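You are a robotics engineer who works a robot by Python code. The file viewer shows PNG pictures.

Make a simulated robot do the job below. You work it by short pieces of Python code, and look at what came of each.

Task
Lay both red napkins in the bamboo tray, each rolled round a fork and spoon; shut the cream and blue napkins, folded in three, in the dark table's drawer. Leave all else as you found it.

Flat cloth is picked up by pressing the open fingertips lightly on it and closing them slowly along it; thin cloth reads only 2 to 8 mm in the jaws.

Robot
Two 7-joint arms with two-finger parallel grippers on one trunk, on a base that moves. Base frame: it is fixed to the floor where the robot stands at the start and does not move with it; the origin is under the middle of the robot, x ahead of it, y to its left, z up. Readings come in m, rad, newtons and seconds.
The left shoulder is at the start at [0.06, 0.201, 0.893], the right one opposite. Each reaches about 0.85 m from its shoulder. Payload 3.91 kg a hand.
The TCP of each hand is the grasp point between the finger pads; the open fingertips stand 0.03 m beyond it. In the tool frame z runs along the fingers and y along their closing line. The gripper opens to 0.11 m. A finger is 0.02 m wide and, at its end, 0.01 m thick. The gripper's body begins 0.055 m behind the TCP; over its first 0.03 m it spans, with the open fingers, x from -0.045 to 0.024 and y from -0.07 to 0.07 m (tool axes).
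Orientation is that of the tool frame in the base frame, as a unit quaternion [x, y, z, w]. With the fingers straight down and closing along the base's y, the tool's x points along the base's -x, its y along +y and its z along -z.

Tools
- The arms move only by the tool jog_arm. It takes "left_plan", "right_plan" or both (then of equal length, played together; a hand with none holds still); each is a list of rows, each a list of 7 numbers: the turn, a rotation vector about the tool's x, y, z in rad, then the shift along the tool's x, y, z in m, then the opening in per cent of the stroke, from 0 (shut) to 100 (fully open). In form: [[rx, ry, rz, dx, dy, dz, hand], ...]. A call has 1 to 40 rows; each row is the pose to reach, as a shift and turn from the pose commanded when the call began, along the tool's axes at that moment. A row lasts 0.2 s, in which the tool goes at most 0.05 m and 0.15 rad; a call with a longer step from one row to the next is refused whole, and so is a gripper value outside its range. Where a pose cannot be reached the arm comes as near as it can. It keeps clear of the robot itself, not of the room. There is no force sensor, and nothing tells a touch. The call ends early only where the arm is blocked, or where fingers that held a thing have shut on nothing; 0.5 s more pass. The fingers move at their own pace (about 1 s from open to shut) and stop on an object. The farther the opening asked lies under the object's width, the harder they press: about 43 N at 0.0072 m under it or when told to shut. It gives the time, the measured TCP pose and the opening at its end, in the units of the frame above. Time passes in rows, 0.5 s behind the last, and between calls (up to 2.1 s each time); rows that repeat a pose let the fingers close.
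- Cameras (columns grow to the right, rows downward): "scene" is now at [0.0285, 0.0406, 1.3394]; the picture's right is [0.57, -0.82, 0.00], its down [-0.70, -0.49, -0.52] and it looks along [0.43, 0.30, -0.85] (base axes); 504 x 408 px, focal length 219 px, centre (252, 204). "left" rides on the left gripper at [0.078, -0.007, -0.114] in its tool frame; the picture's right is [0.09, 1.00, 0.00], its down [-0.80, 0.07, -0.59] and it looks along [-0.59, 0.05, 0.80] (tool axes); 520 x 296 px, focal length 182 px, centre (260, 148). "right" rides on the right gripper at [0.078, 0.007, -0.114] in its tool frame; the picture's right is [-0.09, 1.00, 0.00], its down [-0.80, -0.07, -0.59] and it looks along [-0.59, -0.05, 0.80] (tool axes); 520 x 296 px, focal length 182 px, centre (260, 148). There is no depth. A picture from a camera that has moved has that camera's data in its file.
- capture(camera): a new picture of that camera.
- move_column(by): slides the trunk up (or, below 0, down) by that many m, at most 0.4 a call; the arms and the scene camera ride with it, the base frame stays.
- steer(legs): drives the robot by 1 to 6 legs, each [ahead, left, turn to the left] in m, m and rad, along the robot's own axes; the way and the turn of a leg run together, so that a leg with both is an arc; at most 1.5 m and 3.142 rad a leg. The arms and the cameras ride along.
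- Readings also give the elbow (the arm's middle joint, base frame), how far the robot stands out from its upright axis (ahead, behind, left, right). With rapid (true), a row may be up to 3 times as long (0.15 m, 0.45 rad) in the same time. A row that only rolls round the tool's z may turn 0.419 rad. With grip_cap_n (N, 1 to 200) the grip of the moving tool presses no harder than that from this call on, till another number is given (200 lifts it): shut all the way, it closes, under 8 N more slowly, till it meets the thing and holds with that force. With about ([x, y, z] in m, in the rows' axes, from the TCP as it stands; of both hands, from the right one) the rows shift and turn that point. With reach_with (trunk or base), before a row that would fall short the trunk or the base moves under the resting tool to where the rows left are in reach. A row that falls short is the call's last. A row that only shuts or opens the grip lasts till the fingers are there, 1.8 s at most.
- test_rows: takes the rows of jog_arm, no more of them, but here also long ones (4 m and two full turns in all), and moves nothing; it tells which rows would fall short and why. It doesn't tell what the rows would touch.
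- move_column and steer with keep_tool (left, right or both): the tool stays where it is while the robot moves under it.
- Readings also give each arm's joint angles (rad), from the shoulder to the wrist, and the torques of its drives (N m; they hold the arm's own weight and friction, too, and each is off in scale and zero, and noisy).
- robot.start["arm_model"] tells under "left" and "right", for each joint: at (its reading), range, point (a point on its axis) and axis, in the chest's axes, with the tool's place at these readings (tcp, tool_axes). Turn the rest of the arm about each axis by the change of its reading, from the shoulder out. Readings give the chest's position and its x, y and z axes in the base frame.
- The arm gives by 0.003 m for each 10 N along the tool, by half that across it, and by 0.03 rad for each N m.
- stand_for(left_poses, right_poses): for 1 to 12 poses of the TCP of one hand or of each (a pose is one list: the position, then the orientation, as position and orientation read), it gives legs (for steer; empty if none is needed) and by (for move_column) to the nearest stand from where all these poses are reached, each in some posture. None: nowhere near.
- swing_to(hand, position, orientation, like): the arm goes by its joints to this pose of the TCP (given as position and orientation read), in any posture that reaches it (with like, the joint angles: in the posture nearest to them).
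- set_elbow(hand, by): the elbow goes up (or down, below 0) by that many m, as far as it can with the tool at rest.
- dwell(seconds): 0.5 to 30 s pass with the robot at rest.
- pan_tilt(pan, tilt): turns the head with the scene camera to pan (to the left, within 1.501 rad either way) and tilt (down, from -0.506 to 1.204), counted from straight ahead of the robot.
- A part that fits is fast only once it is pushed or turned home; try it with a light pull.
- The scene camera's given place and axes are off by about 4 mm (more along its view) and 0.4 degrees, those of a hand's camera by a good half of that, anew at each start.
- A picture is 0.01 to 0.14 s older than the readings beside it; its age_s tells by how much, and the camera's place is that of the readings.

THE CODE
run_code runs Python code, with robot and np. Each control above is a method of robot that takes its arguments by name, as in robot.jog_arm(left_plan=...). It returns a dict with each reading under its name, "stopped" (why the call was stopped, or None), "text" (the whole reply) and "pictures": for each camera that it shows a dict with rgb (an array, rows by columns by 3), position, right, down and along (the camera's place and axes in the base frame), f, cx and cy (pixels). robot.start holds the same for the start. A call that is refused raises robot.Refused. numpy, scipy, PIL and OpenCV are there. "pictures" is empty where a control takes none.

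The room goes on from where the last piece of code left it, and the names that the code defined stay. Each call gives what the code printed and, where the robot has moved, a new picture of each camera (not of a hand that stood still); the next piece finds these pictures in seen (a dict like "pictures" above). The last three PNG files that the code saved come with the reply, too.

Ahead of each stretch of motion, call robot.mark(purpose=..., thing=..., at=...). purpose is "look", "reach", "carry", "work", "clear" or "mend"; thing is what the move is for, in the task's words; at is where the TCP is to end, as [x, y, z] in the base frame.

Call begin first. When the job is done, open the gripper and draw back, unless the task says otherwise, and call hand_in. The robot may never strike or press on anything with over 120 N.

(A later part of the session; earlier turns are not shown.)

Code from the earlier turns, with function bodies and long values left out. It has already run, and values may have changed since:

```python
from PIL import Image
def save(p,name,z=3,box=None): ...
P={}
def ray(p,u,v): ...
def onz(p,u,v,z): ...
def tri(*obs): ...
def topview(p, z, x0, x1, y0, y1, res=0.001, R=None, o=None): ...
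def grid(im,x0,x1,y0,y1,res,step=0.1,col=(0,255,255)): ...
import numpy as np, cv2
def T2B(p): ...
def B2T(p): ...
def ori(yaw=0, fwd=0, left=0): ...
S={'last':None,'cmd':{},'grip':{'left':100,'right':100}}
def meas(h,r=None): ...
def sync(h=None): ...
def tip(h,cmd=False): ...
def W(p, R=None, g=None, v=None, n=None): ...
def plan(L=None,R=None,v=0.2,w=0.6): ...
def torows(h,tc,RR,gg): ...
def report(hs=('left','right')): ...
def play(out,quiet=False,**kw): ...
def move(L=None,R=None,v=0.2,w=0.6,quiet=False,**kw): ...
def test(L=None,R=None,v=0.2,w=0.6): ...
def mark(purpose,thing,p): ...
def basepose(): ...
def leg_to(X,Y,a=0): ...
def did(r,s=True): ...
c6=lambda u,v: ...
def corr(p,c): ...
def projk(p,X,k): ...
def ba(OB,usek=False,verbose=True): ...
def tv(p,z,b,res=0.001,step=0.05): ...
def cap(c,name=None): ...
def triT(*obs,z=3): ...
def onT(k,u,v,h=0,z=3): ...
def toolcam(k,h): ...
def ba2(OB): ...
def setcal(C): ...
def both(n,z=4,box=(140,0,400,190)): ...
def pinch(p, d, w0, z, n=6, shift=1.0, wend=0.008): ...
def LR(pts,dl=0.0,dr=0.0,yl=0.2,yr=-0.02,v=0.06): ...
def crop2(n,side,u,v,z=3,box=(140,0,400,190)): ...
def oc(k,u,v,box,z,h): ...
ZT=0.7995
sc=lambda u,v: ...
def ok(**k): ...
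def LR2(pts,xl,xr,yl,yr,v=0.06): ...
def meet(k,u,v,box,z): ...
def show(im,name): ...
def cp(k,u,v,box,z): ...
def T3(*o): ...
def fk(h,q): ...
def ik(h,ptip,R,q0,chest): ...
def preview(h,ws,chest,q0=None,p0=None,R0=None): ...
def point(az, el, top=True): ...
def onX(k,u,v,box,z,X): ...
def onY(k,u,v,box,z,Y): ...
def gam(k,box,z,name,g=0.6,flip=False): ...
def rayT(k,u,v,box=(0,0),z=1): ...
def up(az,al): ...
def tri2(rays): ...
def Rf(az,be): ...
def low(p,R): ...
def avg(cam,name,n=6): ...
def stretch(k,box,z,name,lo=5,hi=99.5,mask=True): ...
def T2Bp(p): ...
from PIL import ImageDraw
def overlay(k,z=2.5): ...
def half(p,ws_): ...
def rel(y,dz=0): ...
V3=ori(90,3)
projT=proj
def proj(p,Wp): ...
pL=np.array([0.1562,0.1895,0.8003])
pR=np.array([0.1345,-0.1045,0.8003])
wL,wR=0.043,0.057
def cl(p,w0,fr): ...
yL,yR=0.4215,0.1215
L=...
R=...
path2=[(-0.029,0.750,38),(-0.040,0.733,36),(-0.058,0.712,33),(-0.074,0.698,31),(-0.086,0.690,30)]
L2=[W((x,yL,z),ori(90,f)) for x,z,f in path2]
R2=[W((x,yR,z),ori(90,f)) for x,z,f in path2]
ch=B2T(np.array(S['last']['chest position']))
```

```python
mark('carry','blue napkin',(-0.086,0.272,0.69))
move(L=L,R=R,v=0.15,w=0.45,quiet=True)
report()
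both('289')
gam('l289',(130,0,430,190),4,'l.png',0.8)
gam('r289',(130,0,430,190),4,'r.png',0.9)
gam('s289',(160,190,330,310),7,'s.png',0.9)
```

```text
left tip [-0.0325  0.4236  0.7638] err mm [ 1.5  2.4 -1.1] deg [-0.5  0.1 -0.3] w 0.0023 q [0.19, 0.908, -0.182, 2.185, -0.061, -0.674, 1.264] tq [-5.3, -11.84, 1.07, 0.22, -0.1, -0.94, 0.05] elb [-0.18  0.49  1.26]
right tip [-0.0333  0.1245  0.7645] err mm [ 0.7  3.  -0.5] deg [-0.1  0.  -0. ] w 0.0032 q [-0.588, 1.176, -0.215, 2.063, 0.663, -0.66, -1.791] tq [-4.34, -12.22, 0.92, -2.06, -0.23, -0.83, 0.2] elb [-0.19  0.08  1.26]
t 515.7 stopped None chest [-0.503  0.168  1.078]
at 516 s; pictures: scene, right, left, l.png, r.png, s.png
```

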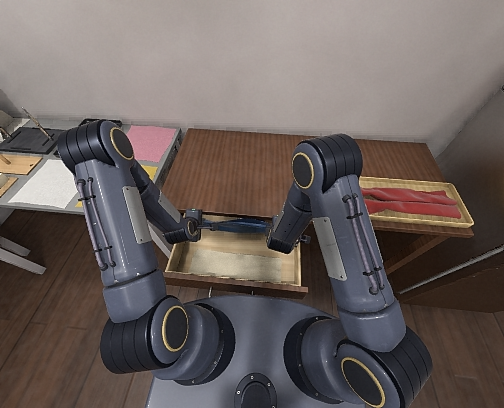

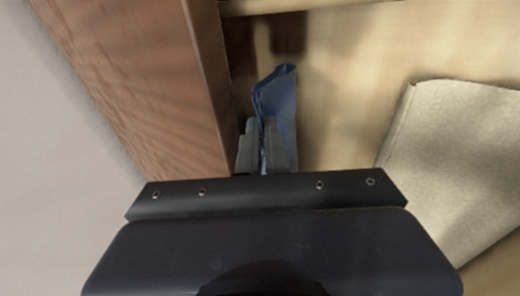

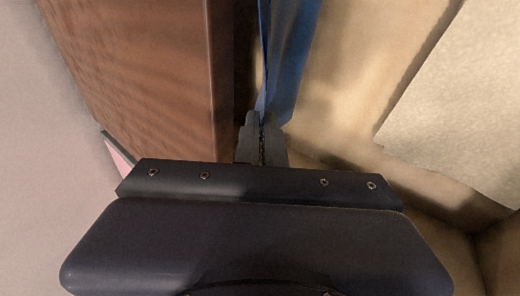

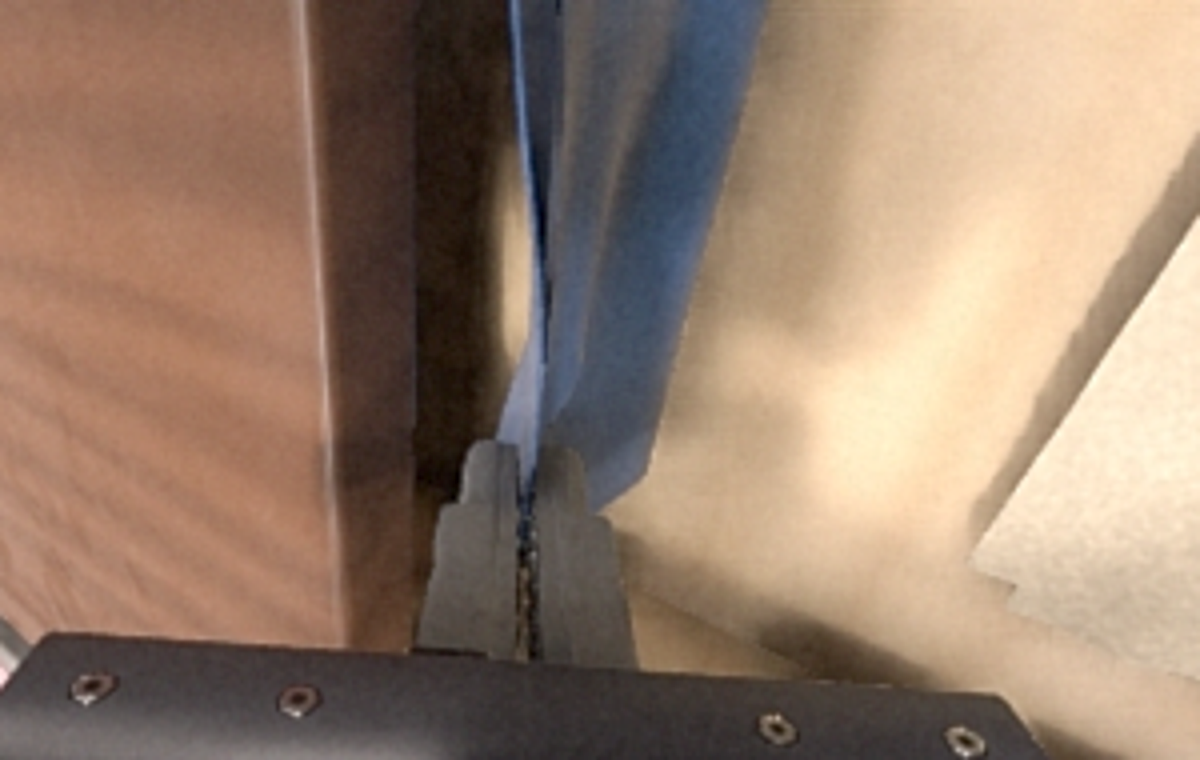

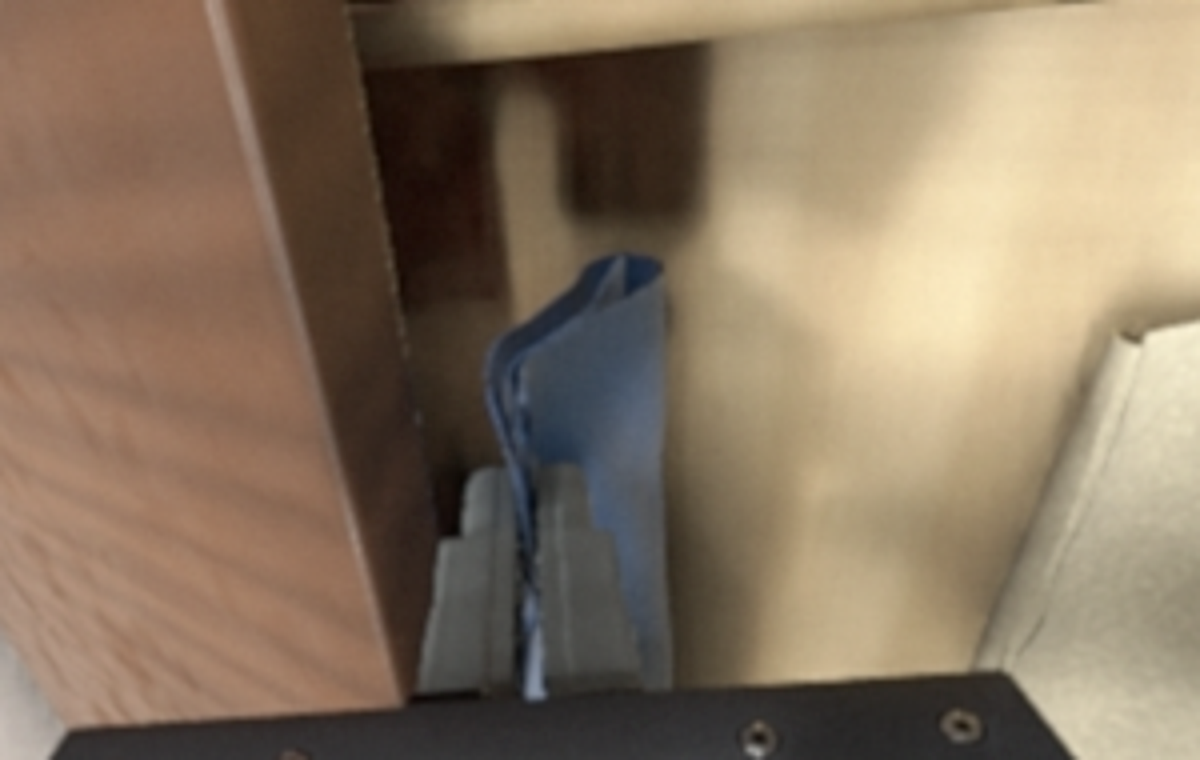

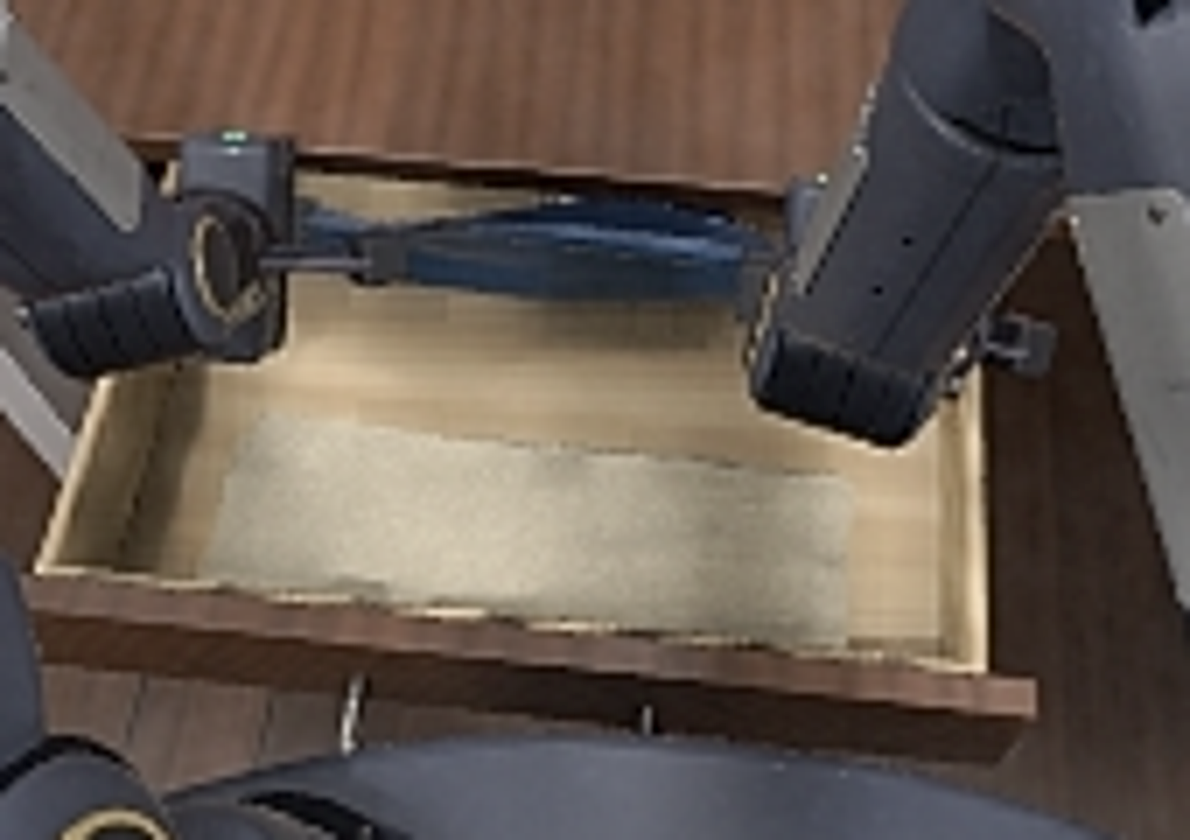

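```python
print('bottom R',oc('r289',635,262,(130,0),4,0.692-ZT),'bottom L',oc('l289',645,475,(130,0),4,0.692-ZT),'cream edge',oc('l289',972,560,(130,0),4,0.678-ZT),oc('r289',1120,335,(130,0),4,0.678-ZT))
move(L=L2,R=R2,v=0.07,quiet=True)
report()
both('290')
gam('l290',(130,0,430,190),4,'l.png',0.8)
gam('r290',(130,0,430,190),4,'r.png',0.9)
gam('s290',(160,190,330,310),7,'s.png',0.9)
```

```text
bottom R [-0.0176  0.0908  0.692 ] bottom L [-0.0277  0.4485  0.692 ] cream edge [-0.1183  0.4437  0.678 ] [-0.1262  0.1017  0.678 ]
left tip [-0.0852  0.4232  0.6893] err mm [ 0.6  1.9 -0.8] deg [-0.3 -0.3 -0.2] w 0.0023 q [0.246, 1.108, -0.213, 2.162, -0.077, -0.735, 1.267] tq [-5.54, -12.02, 0.86, 1.75, -0.03, -0.81, 0.05] elb [-0.15  0.49  1.19]
right tip [-0.0857  0.125   0.6901] err mm [0.3 3.6 0.1] deg [-0.2  0.   0.1] w 0.0032 q [-0.52, 1.356, -0.155, 2.037, 0.625, -0.682, -1.731] tq [-4.27, -12.53, 1.18, -0.56, -0.09, -0.55, 0.14] elb [-0.16  0.09  1.2 ]
t 519.0 stopped None chest [-0.503  0.168  1.077]
at 519 s; pictures: scene, right, left, l.png, r.png, s.png
```

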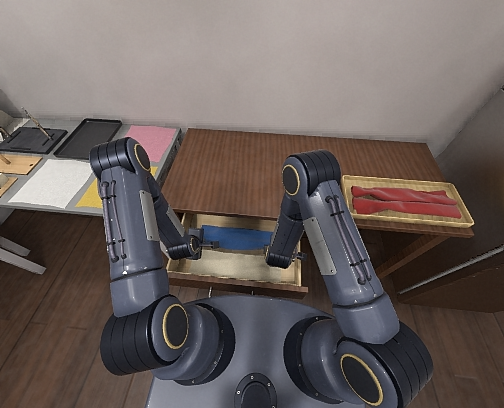

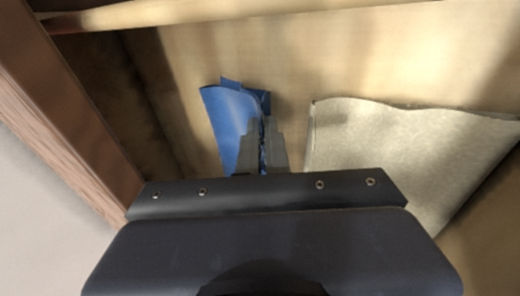

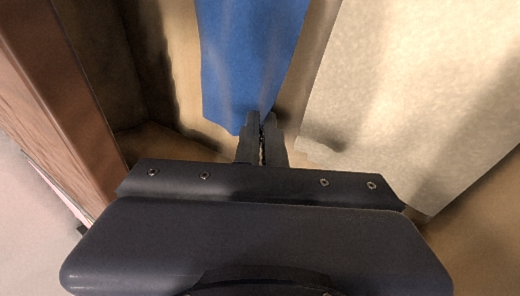

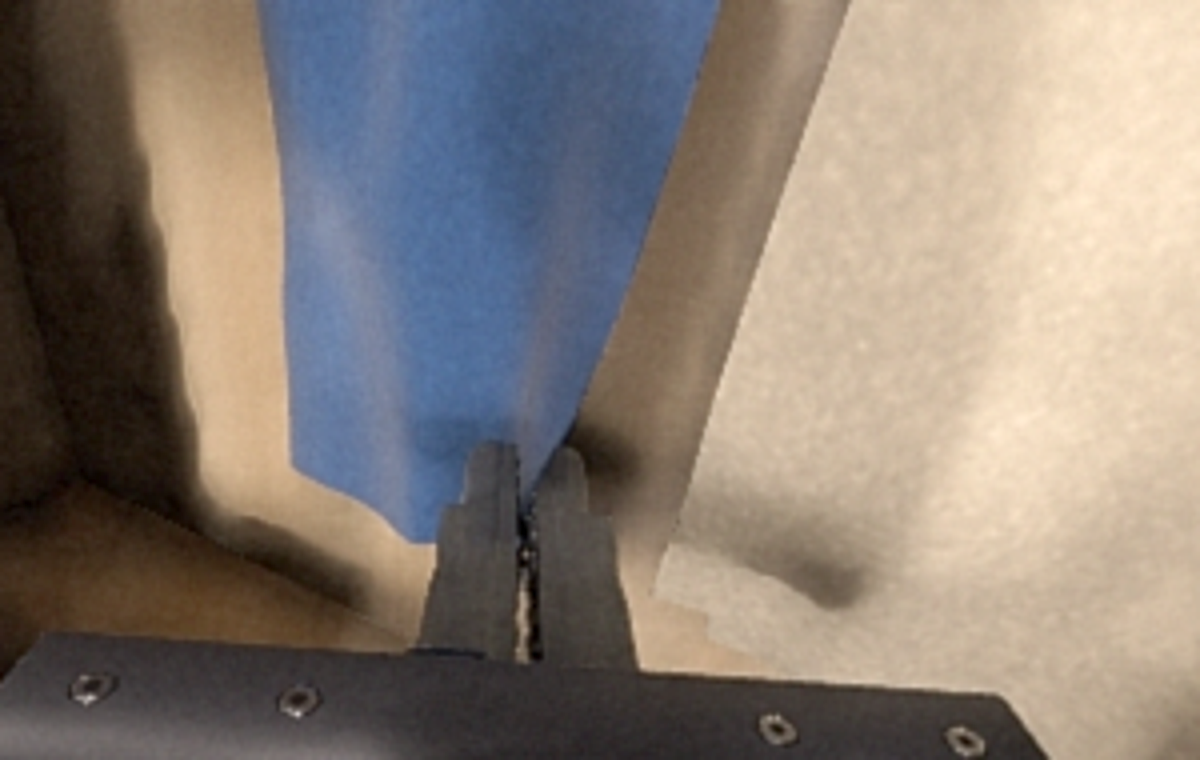

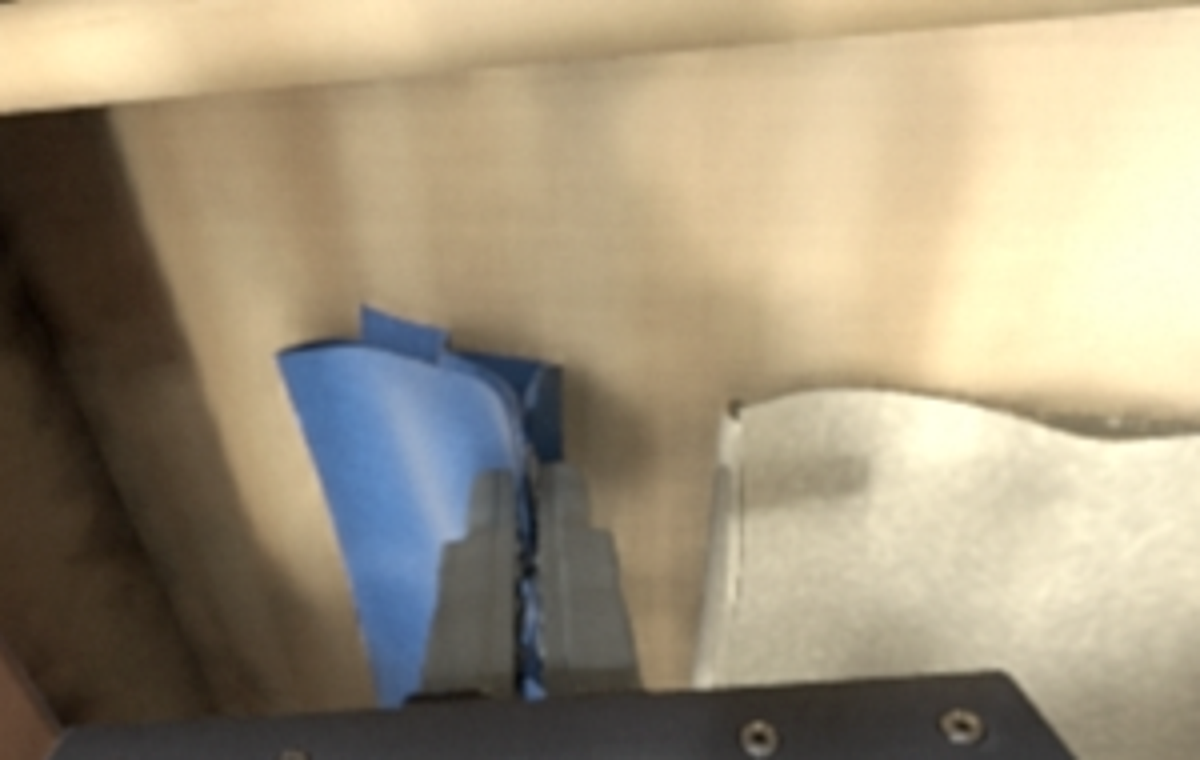

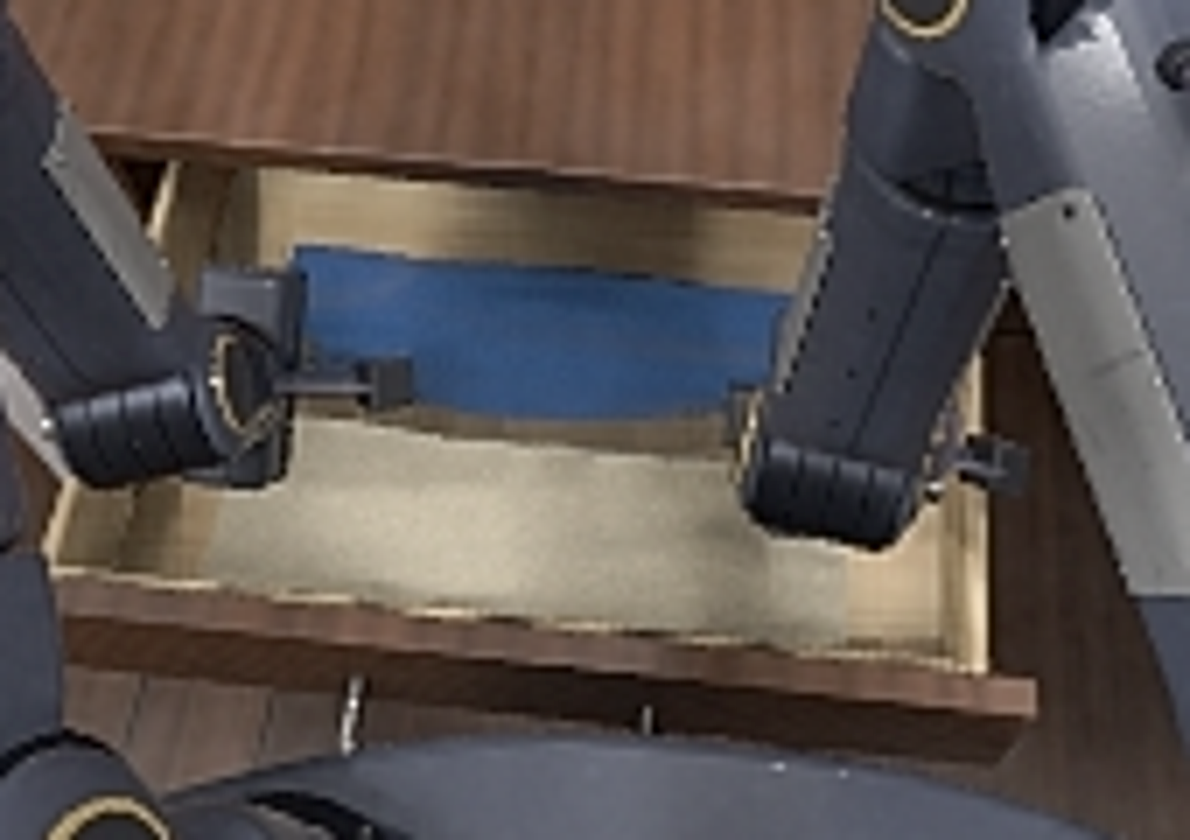

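```python
mark('clear','blue napkin',(-0.135,0.272,0.79))
move(L=[W((-0.094,yL,0.691),ori(90,30))],R=[W((-0.093,yR,0.690),ori(90,30))],v=0.03,quiet=True)
S['grip']={'left':0.003/0.11*100,'right':0.003/0.11*100}
def rel(y,dz=0):
    return [W(None,g=0.017),W((-0.112,y,0.697+dz),ori(90,25),g=0.019,v=0.04),W((-0.130,y,0.702+dz),ori(90,17),g=0.02,v=0.05),W((-0.140,y,0.725),ori(90,9),g=0.025,v=0.1),W((-0.138,y,0.79),ori(90,3),g=0.03)]
move(L=rel(yL),R=rel(yR,-0.001),v=0.15,quiet=True)
report()
both('291')
gam('l291',(100,0,400,190),4,'l.png',0.8)
gam('r291',(100,0,400,190),4,'r.png',0.9)
gam('s291',(160,190,330,310),7,'s.png',0.9)
```

```text
left tip [-0.1381  0.4239  0.7885] err mm [-0.1  2.5 -1.5] deg [-0.3  0.  -0.1] w 0.0284 q [-0.22, 0.744, -0.546, 2.178, 0.154, 0.178, 1.232] tq [-4.32, -9.34, 0.26, -0.7, -0.1, -0.25, 0.02] elb [-0.22  0.41  1.33]
right tip [-0.1385  0.1244  0.7895] err mm [-0.5  3.1 -0.5] deg [-0.3  0.   0.1] w 0.0283 q [-1.009, 1.108, -0.695, 2.053, 0.843, 0.393, -1.813] tq [-3.56, -10.52, -1.59, -2.73, -0.13, -0.06, 0.12] elb [-0.28  0.15  1.31]
t 523.7 stopped None chest [-0.503  0.168  1.077]
at 524 s; pictures: scene, right, left, l.png, r.png, s.png
```

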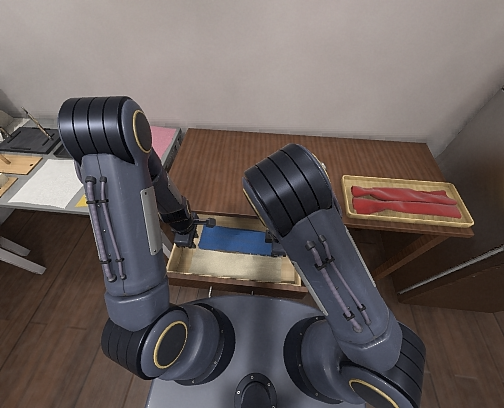

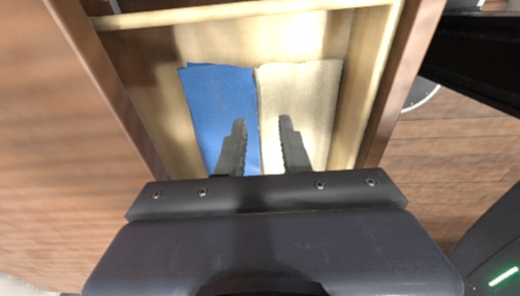

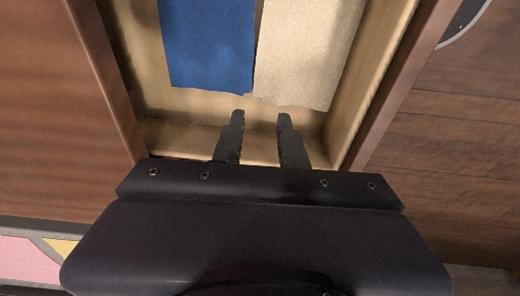

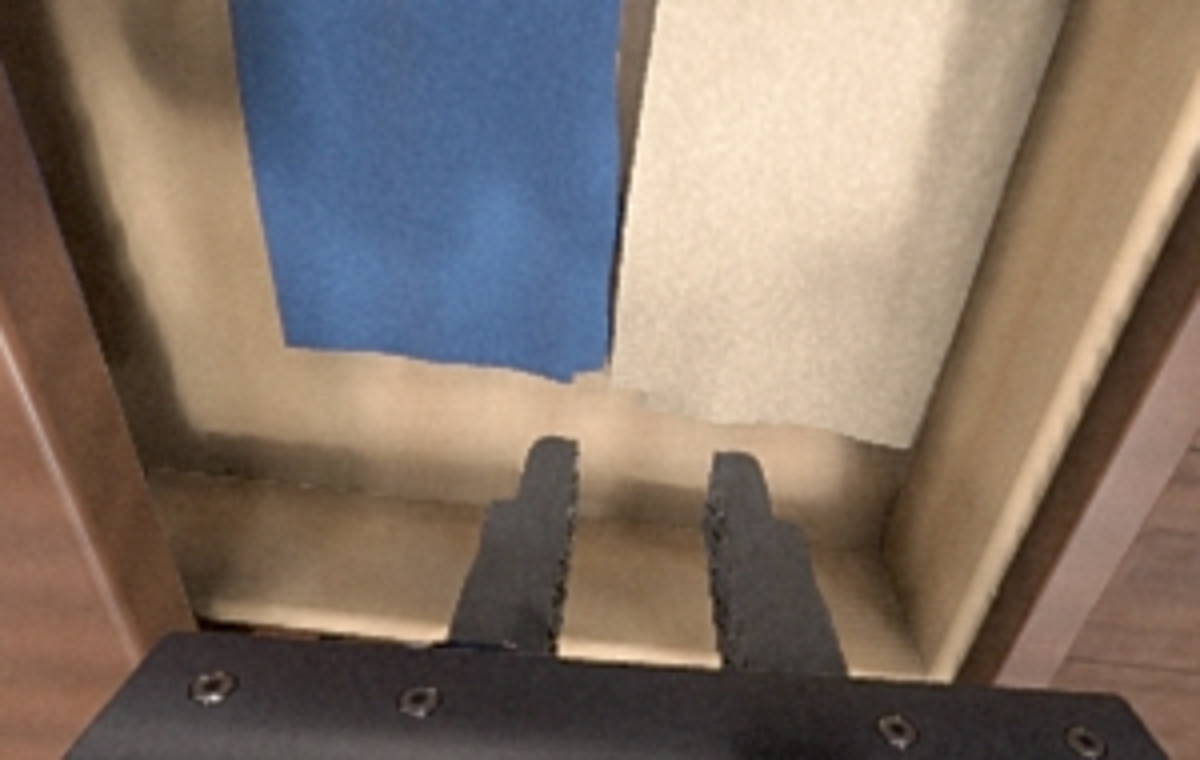

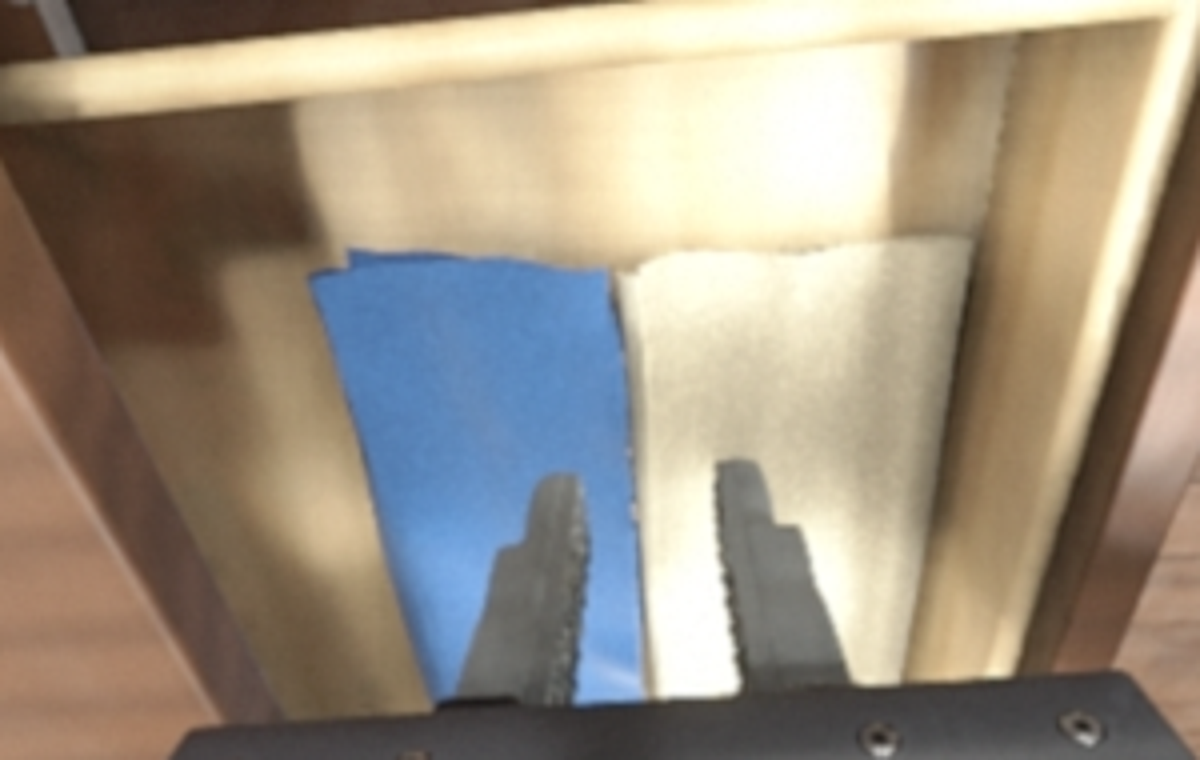

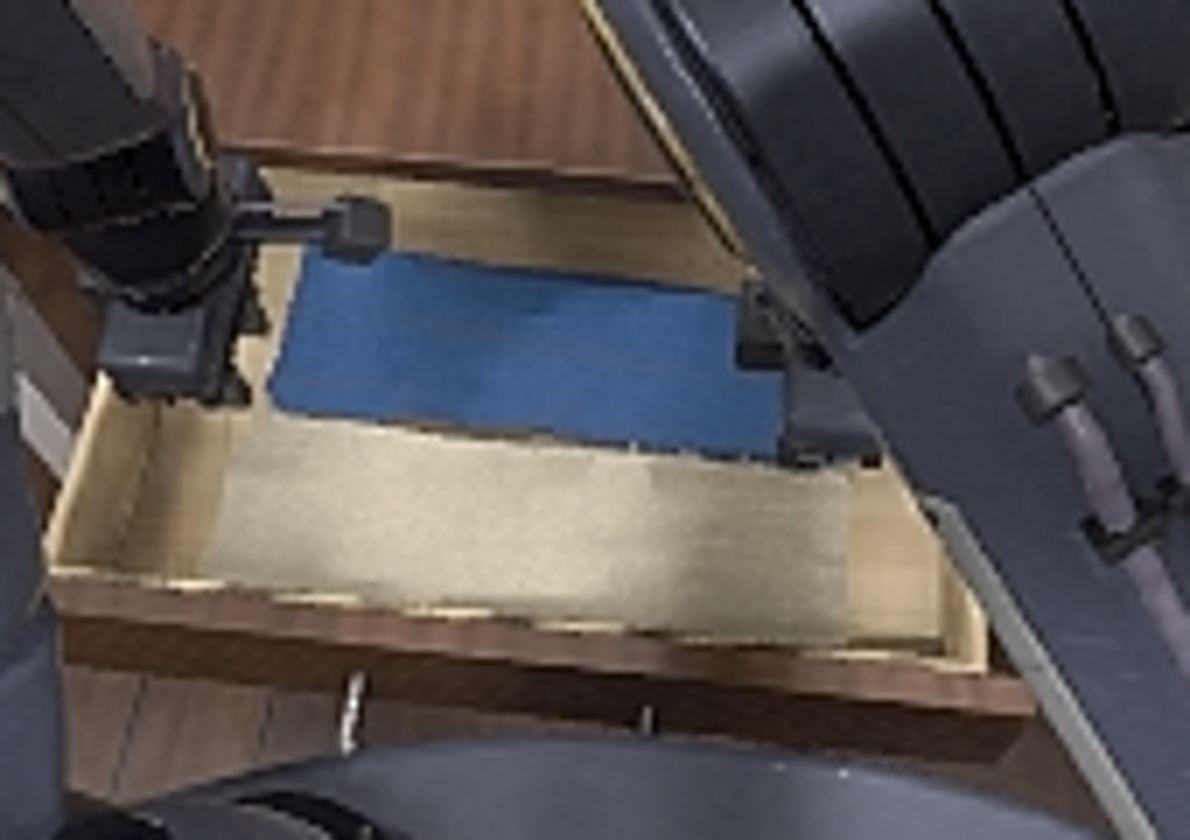

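```python
b=(100,0);h=0.677-ZT
print('L far',[oc('l291',u,v,b,4,h) for u,v in [(287,345),(230,0)]])
print('L near',[oc('l291',u,v,b,4,h) for u,v in [(605,368),(617,150),(619,0)]])
print('R far',[oc('r291',u,v,b,4,h) for u,v in [(309,275),(380,520),(432,705)]])
print('R near',[oc('r291',u,v,b,4,h) for u,v in [(608,270),(630,420),(642,700)]])
print('cream',[oc('l291',u,v,b,4,h) for u,v in [(611,385),(908,447),(657,0),(1068,0)]],[oc('r291',u,v,b,4,h) for u,v in [(620,275),(972,240),(650,700),(903,685)]])
def bl(k,box,z,name):
    im=Image.fromarray(P[k]['rgb']).crop(box);im=im.resize((im.width*z,im.height*z),Image.BICUBIC)
    a=np.asarray(im).astype(float);m=a[...,2]>1.3*a[...,0];g=a.mean(2);l,h_=np.percentile(g[m],[1,99.5])
    Image.fromarray(np.clip((g-l)/(h_-l)*200+30,0,255).astype(np.uint8)).save(name)
bl('l291',(150,0,280,105),9,'l.png');bl('r291',(165,50,285,180),8,'r.png');bl('s291',(190,215,290,265),12,'s.png')
```

```text
L far [array([-0.0047,  0.4417,  0.677 ]), array([-0.0087,  0.3447,  0.677 ])]
L near [array([-0.1195,  0.4385,  0.677 ]), array([-0.1196,  0.3713,  0.677 ]), array([-0.1179,  0.336 ,  0.677 ])]
R far [array([-0.021 ,  0.0925,  0.677 ]), array([-0.0165,  0.1883,  0.677 ]), array([-0.0105,  0.2959,  0.677 ])]
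R near [array([-0.1225,  0.0987,  0.677 ]), array([-0.1247,  0.1514,  0.677 ]), array([-0.1167,  0.2963,  0.677 ])]
cream [array([-0.122 ,  0.4445,  0.677 ]), array([-0.2341,  0.4569,  0.677 ]), array([-0.1283,  0.3352,  0.677 ]), array([-0.2378,  0.3265,  0.677 ])] [array([-0.1263,  0.1005,  0.677 ]), array([-0.2384,  0.0986,  0.677 ]), array([-0.1207,  0.2965,  0.677 ]), array([-0.2406,  0.2911,  0.677 ])]
at 524 s; pictures: l.png, r.png, s.png
```

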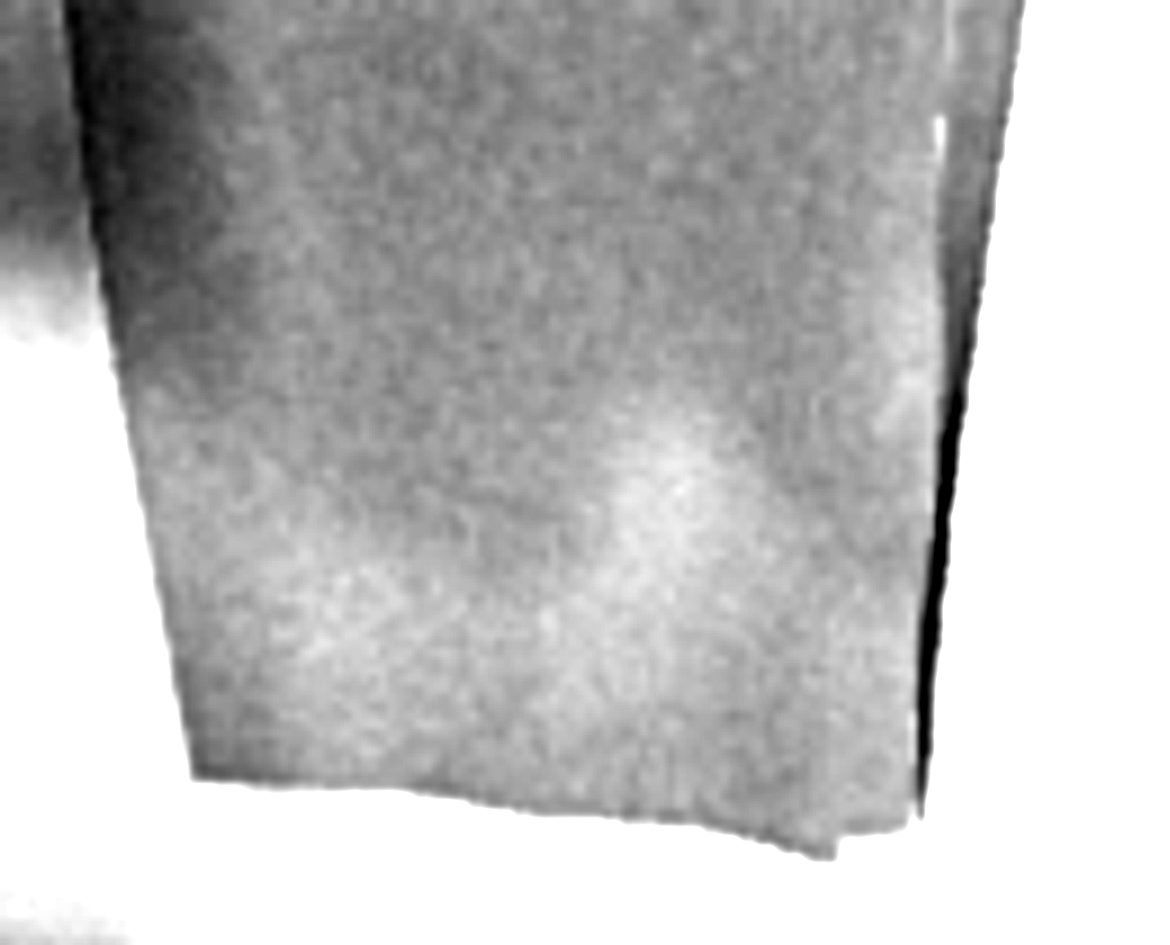

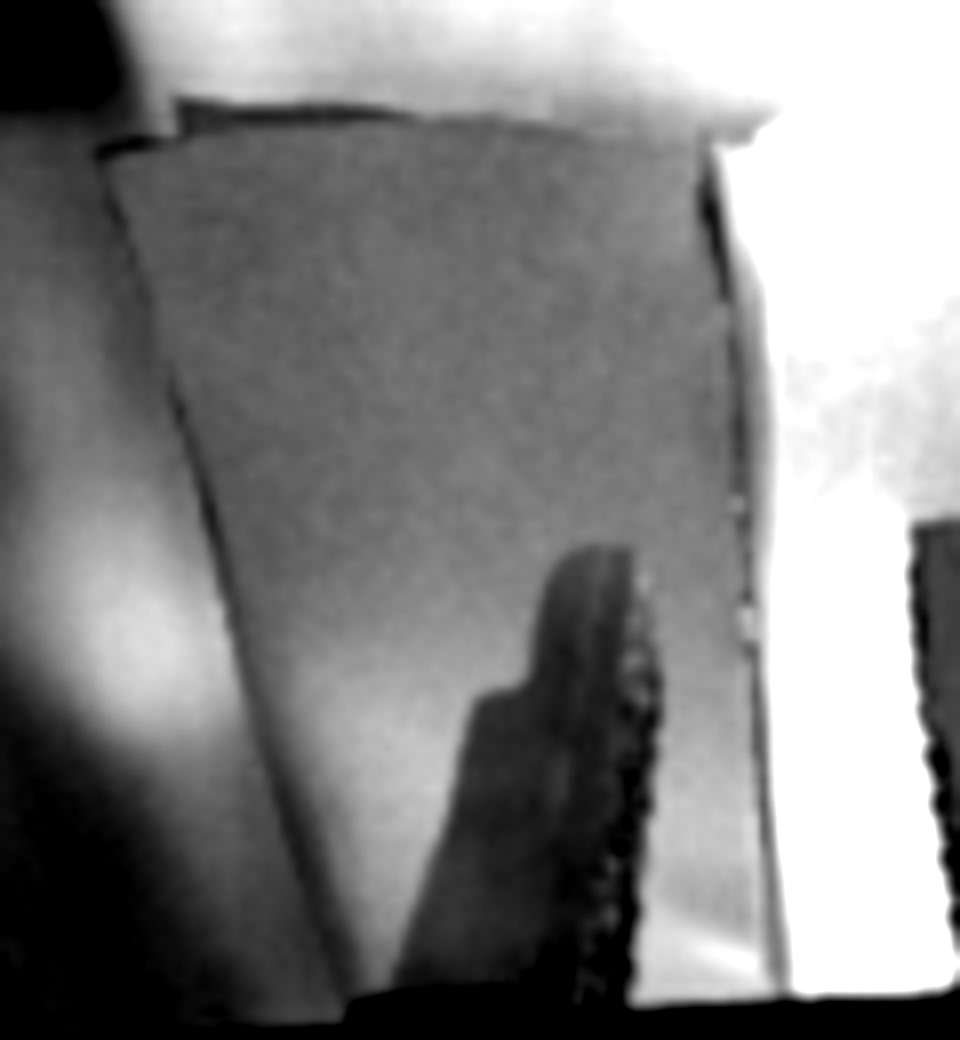

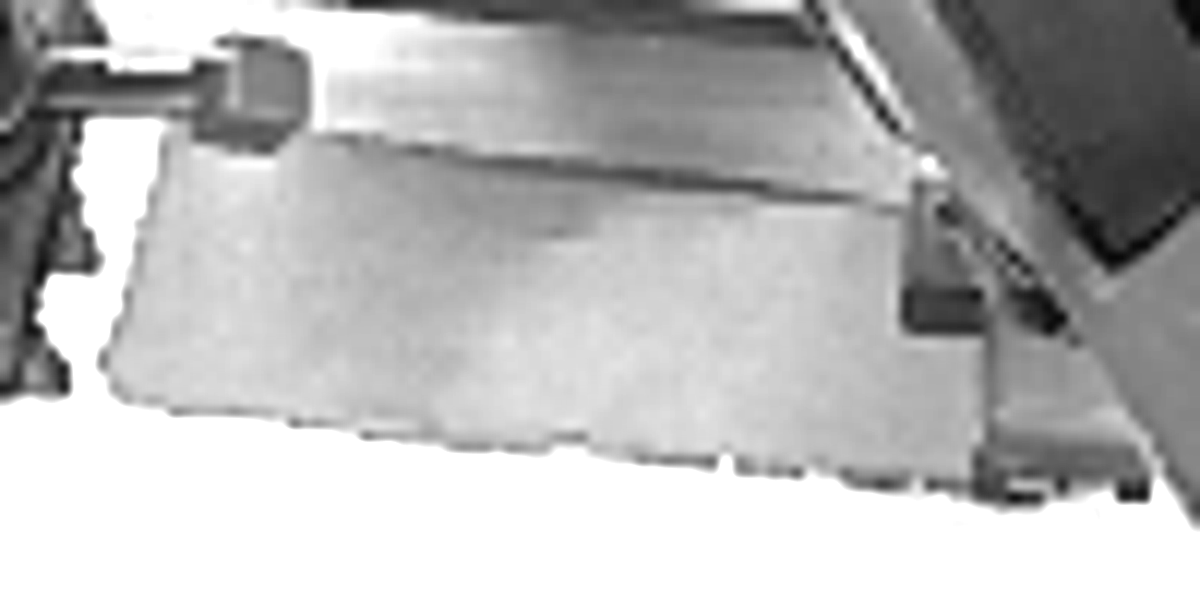

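```python
def overlay(k,box=(330,0,520,200),z=5):
    pic=P[k];a=(255*(pic['rgb']/255.)**0.6).astype(np.uint8)
    im=Image.fromarray(a).crop(box);im=im.resize((im.width*z,im.height*z),Image.LANCZOS);dr=ImageDraw.Draw(im)
    for x in (-0.8,-1.0,-1.2):
        for y in (-0.15,0.15,0.45):
            uv=projT(pic,(x,y,0))
            if uv is not None:
                u,v=(uv-np.array(box[:2]))*z;dr.ellipse((u-3,v-3,u+3,v+3),fill=(0,255,0));dr.text((u+4,v),f'{x},{y}',fill=(255,255,0))
    return im
overlay('r291').save('a.png');overlay('r282',(290,0,520,200)).save('b.png');overlay('l282',(290,0,520,200)).save('c.png')
```

```text
at 524 s; pictures: a.png, b.png, c.png
```

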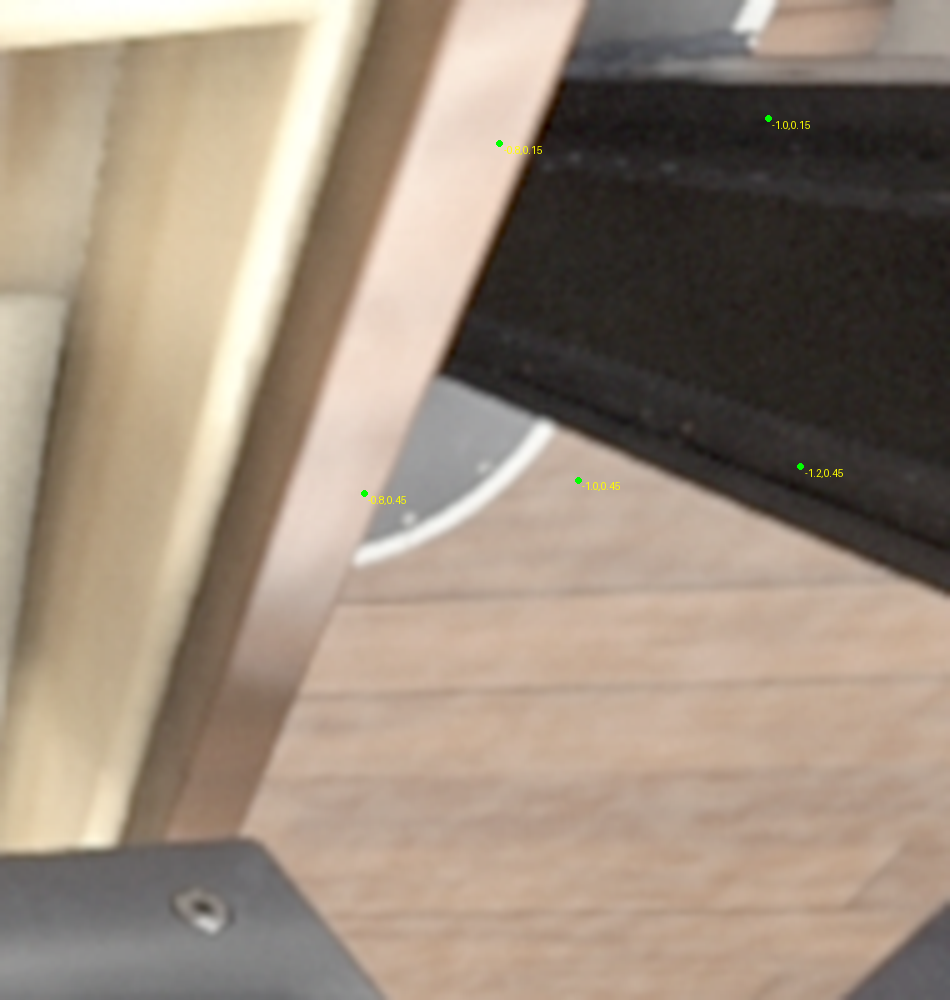

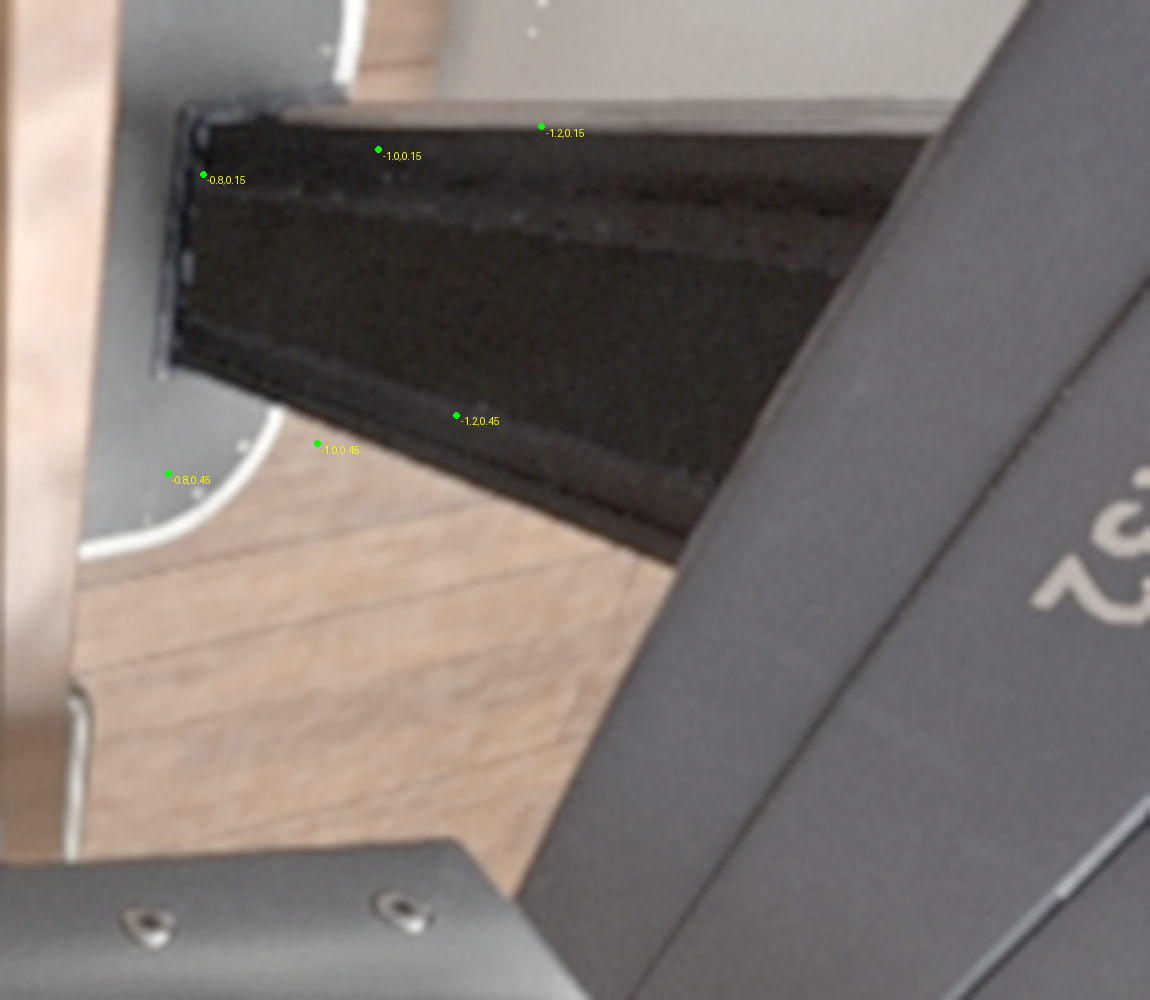

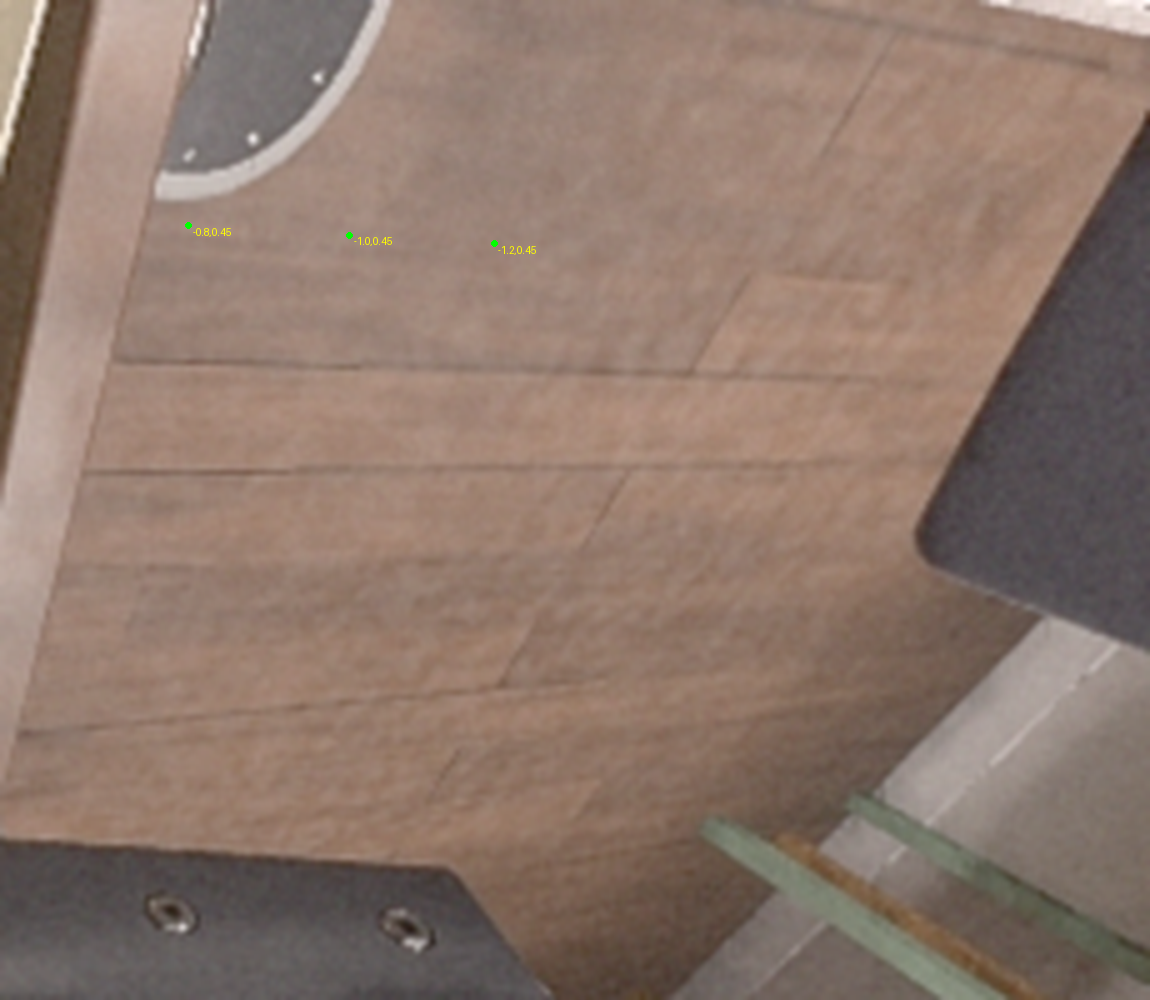

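```python
report()
print(basepose())
both('300')
import inspect
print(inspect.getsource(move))
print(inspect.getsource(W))
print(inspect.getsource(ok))
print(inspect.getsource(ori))
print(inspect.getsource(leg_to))
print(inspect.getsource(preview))
save(P['s300'],'s300.png',2)
save(P['l300'],'l300.png',2)
save(P['r300'],'r300.png',2)
```

```text
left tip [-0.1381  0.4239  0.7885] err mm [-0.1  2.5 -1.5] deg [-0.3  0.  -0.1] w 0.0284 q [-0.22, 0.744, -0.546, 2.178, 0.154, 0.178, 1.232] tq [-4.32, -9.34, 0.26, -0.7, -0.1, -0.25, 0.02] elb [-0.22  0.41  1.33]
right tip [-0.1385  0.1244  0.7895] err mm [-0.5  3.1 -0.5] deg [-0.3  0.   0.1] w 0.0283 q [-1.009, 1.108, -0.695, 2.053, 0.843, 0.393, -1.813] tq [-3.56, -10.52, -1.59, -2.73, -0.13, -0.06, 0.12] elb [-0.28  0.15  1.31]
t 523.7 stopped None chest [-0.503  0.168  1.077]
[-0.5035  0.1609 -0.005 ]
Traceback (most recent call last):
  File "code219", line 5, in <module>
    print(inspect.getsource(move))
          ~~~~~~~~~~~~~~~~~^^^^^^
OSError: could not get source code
at 524 s; pictures: none, as the robot has not moved
```

```python
save(P['s300'],'s300.png',2)
save(P['l300'],'l300.png',2)
save(P['r300'],'r300.png',2)
```

```text
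at 524 s; pictures: s300.png, l300.png, r300.png
```

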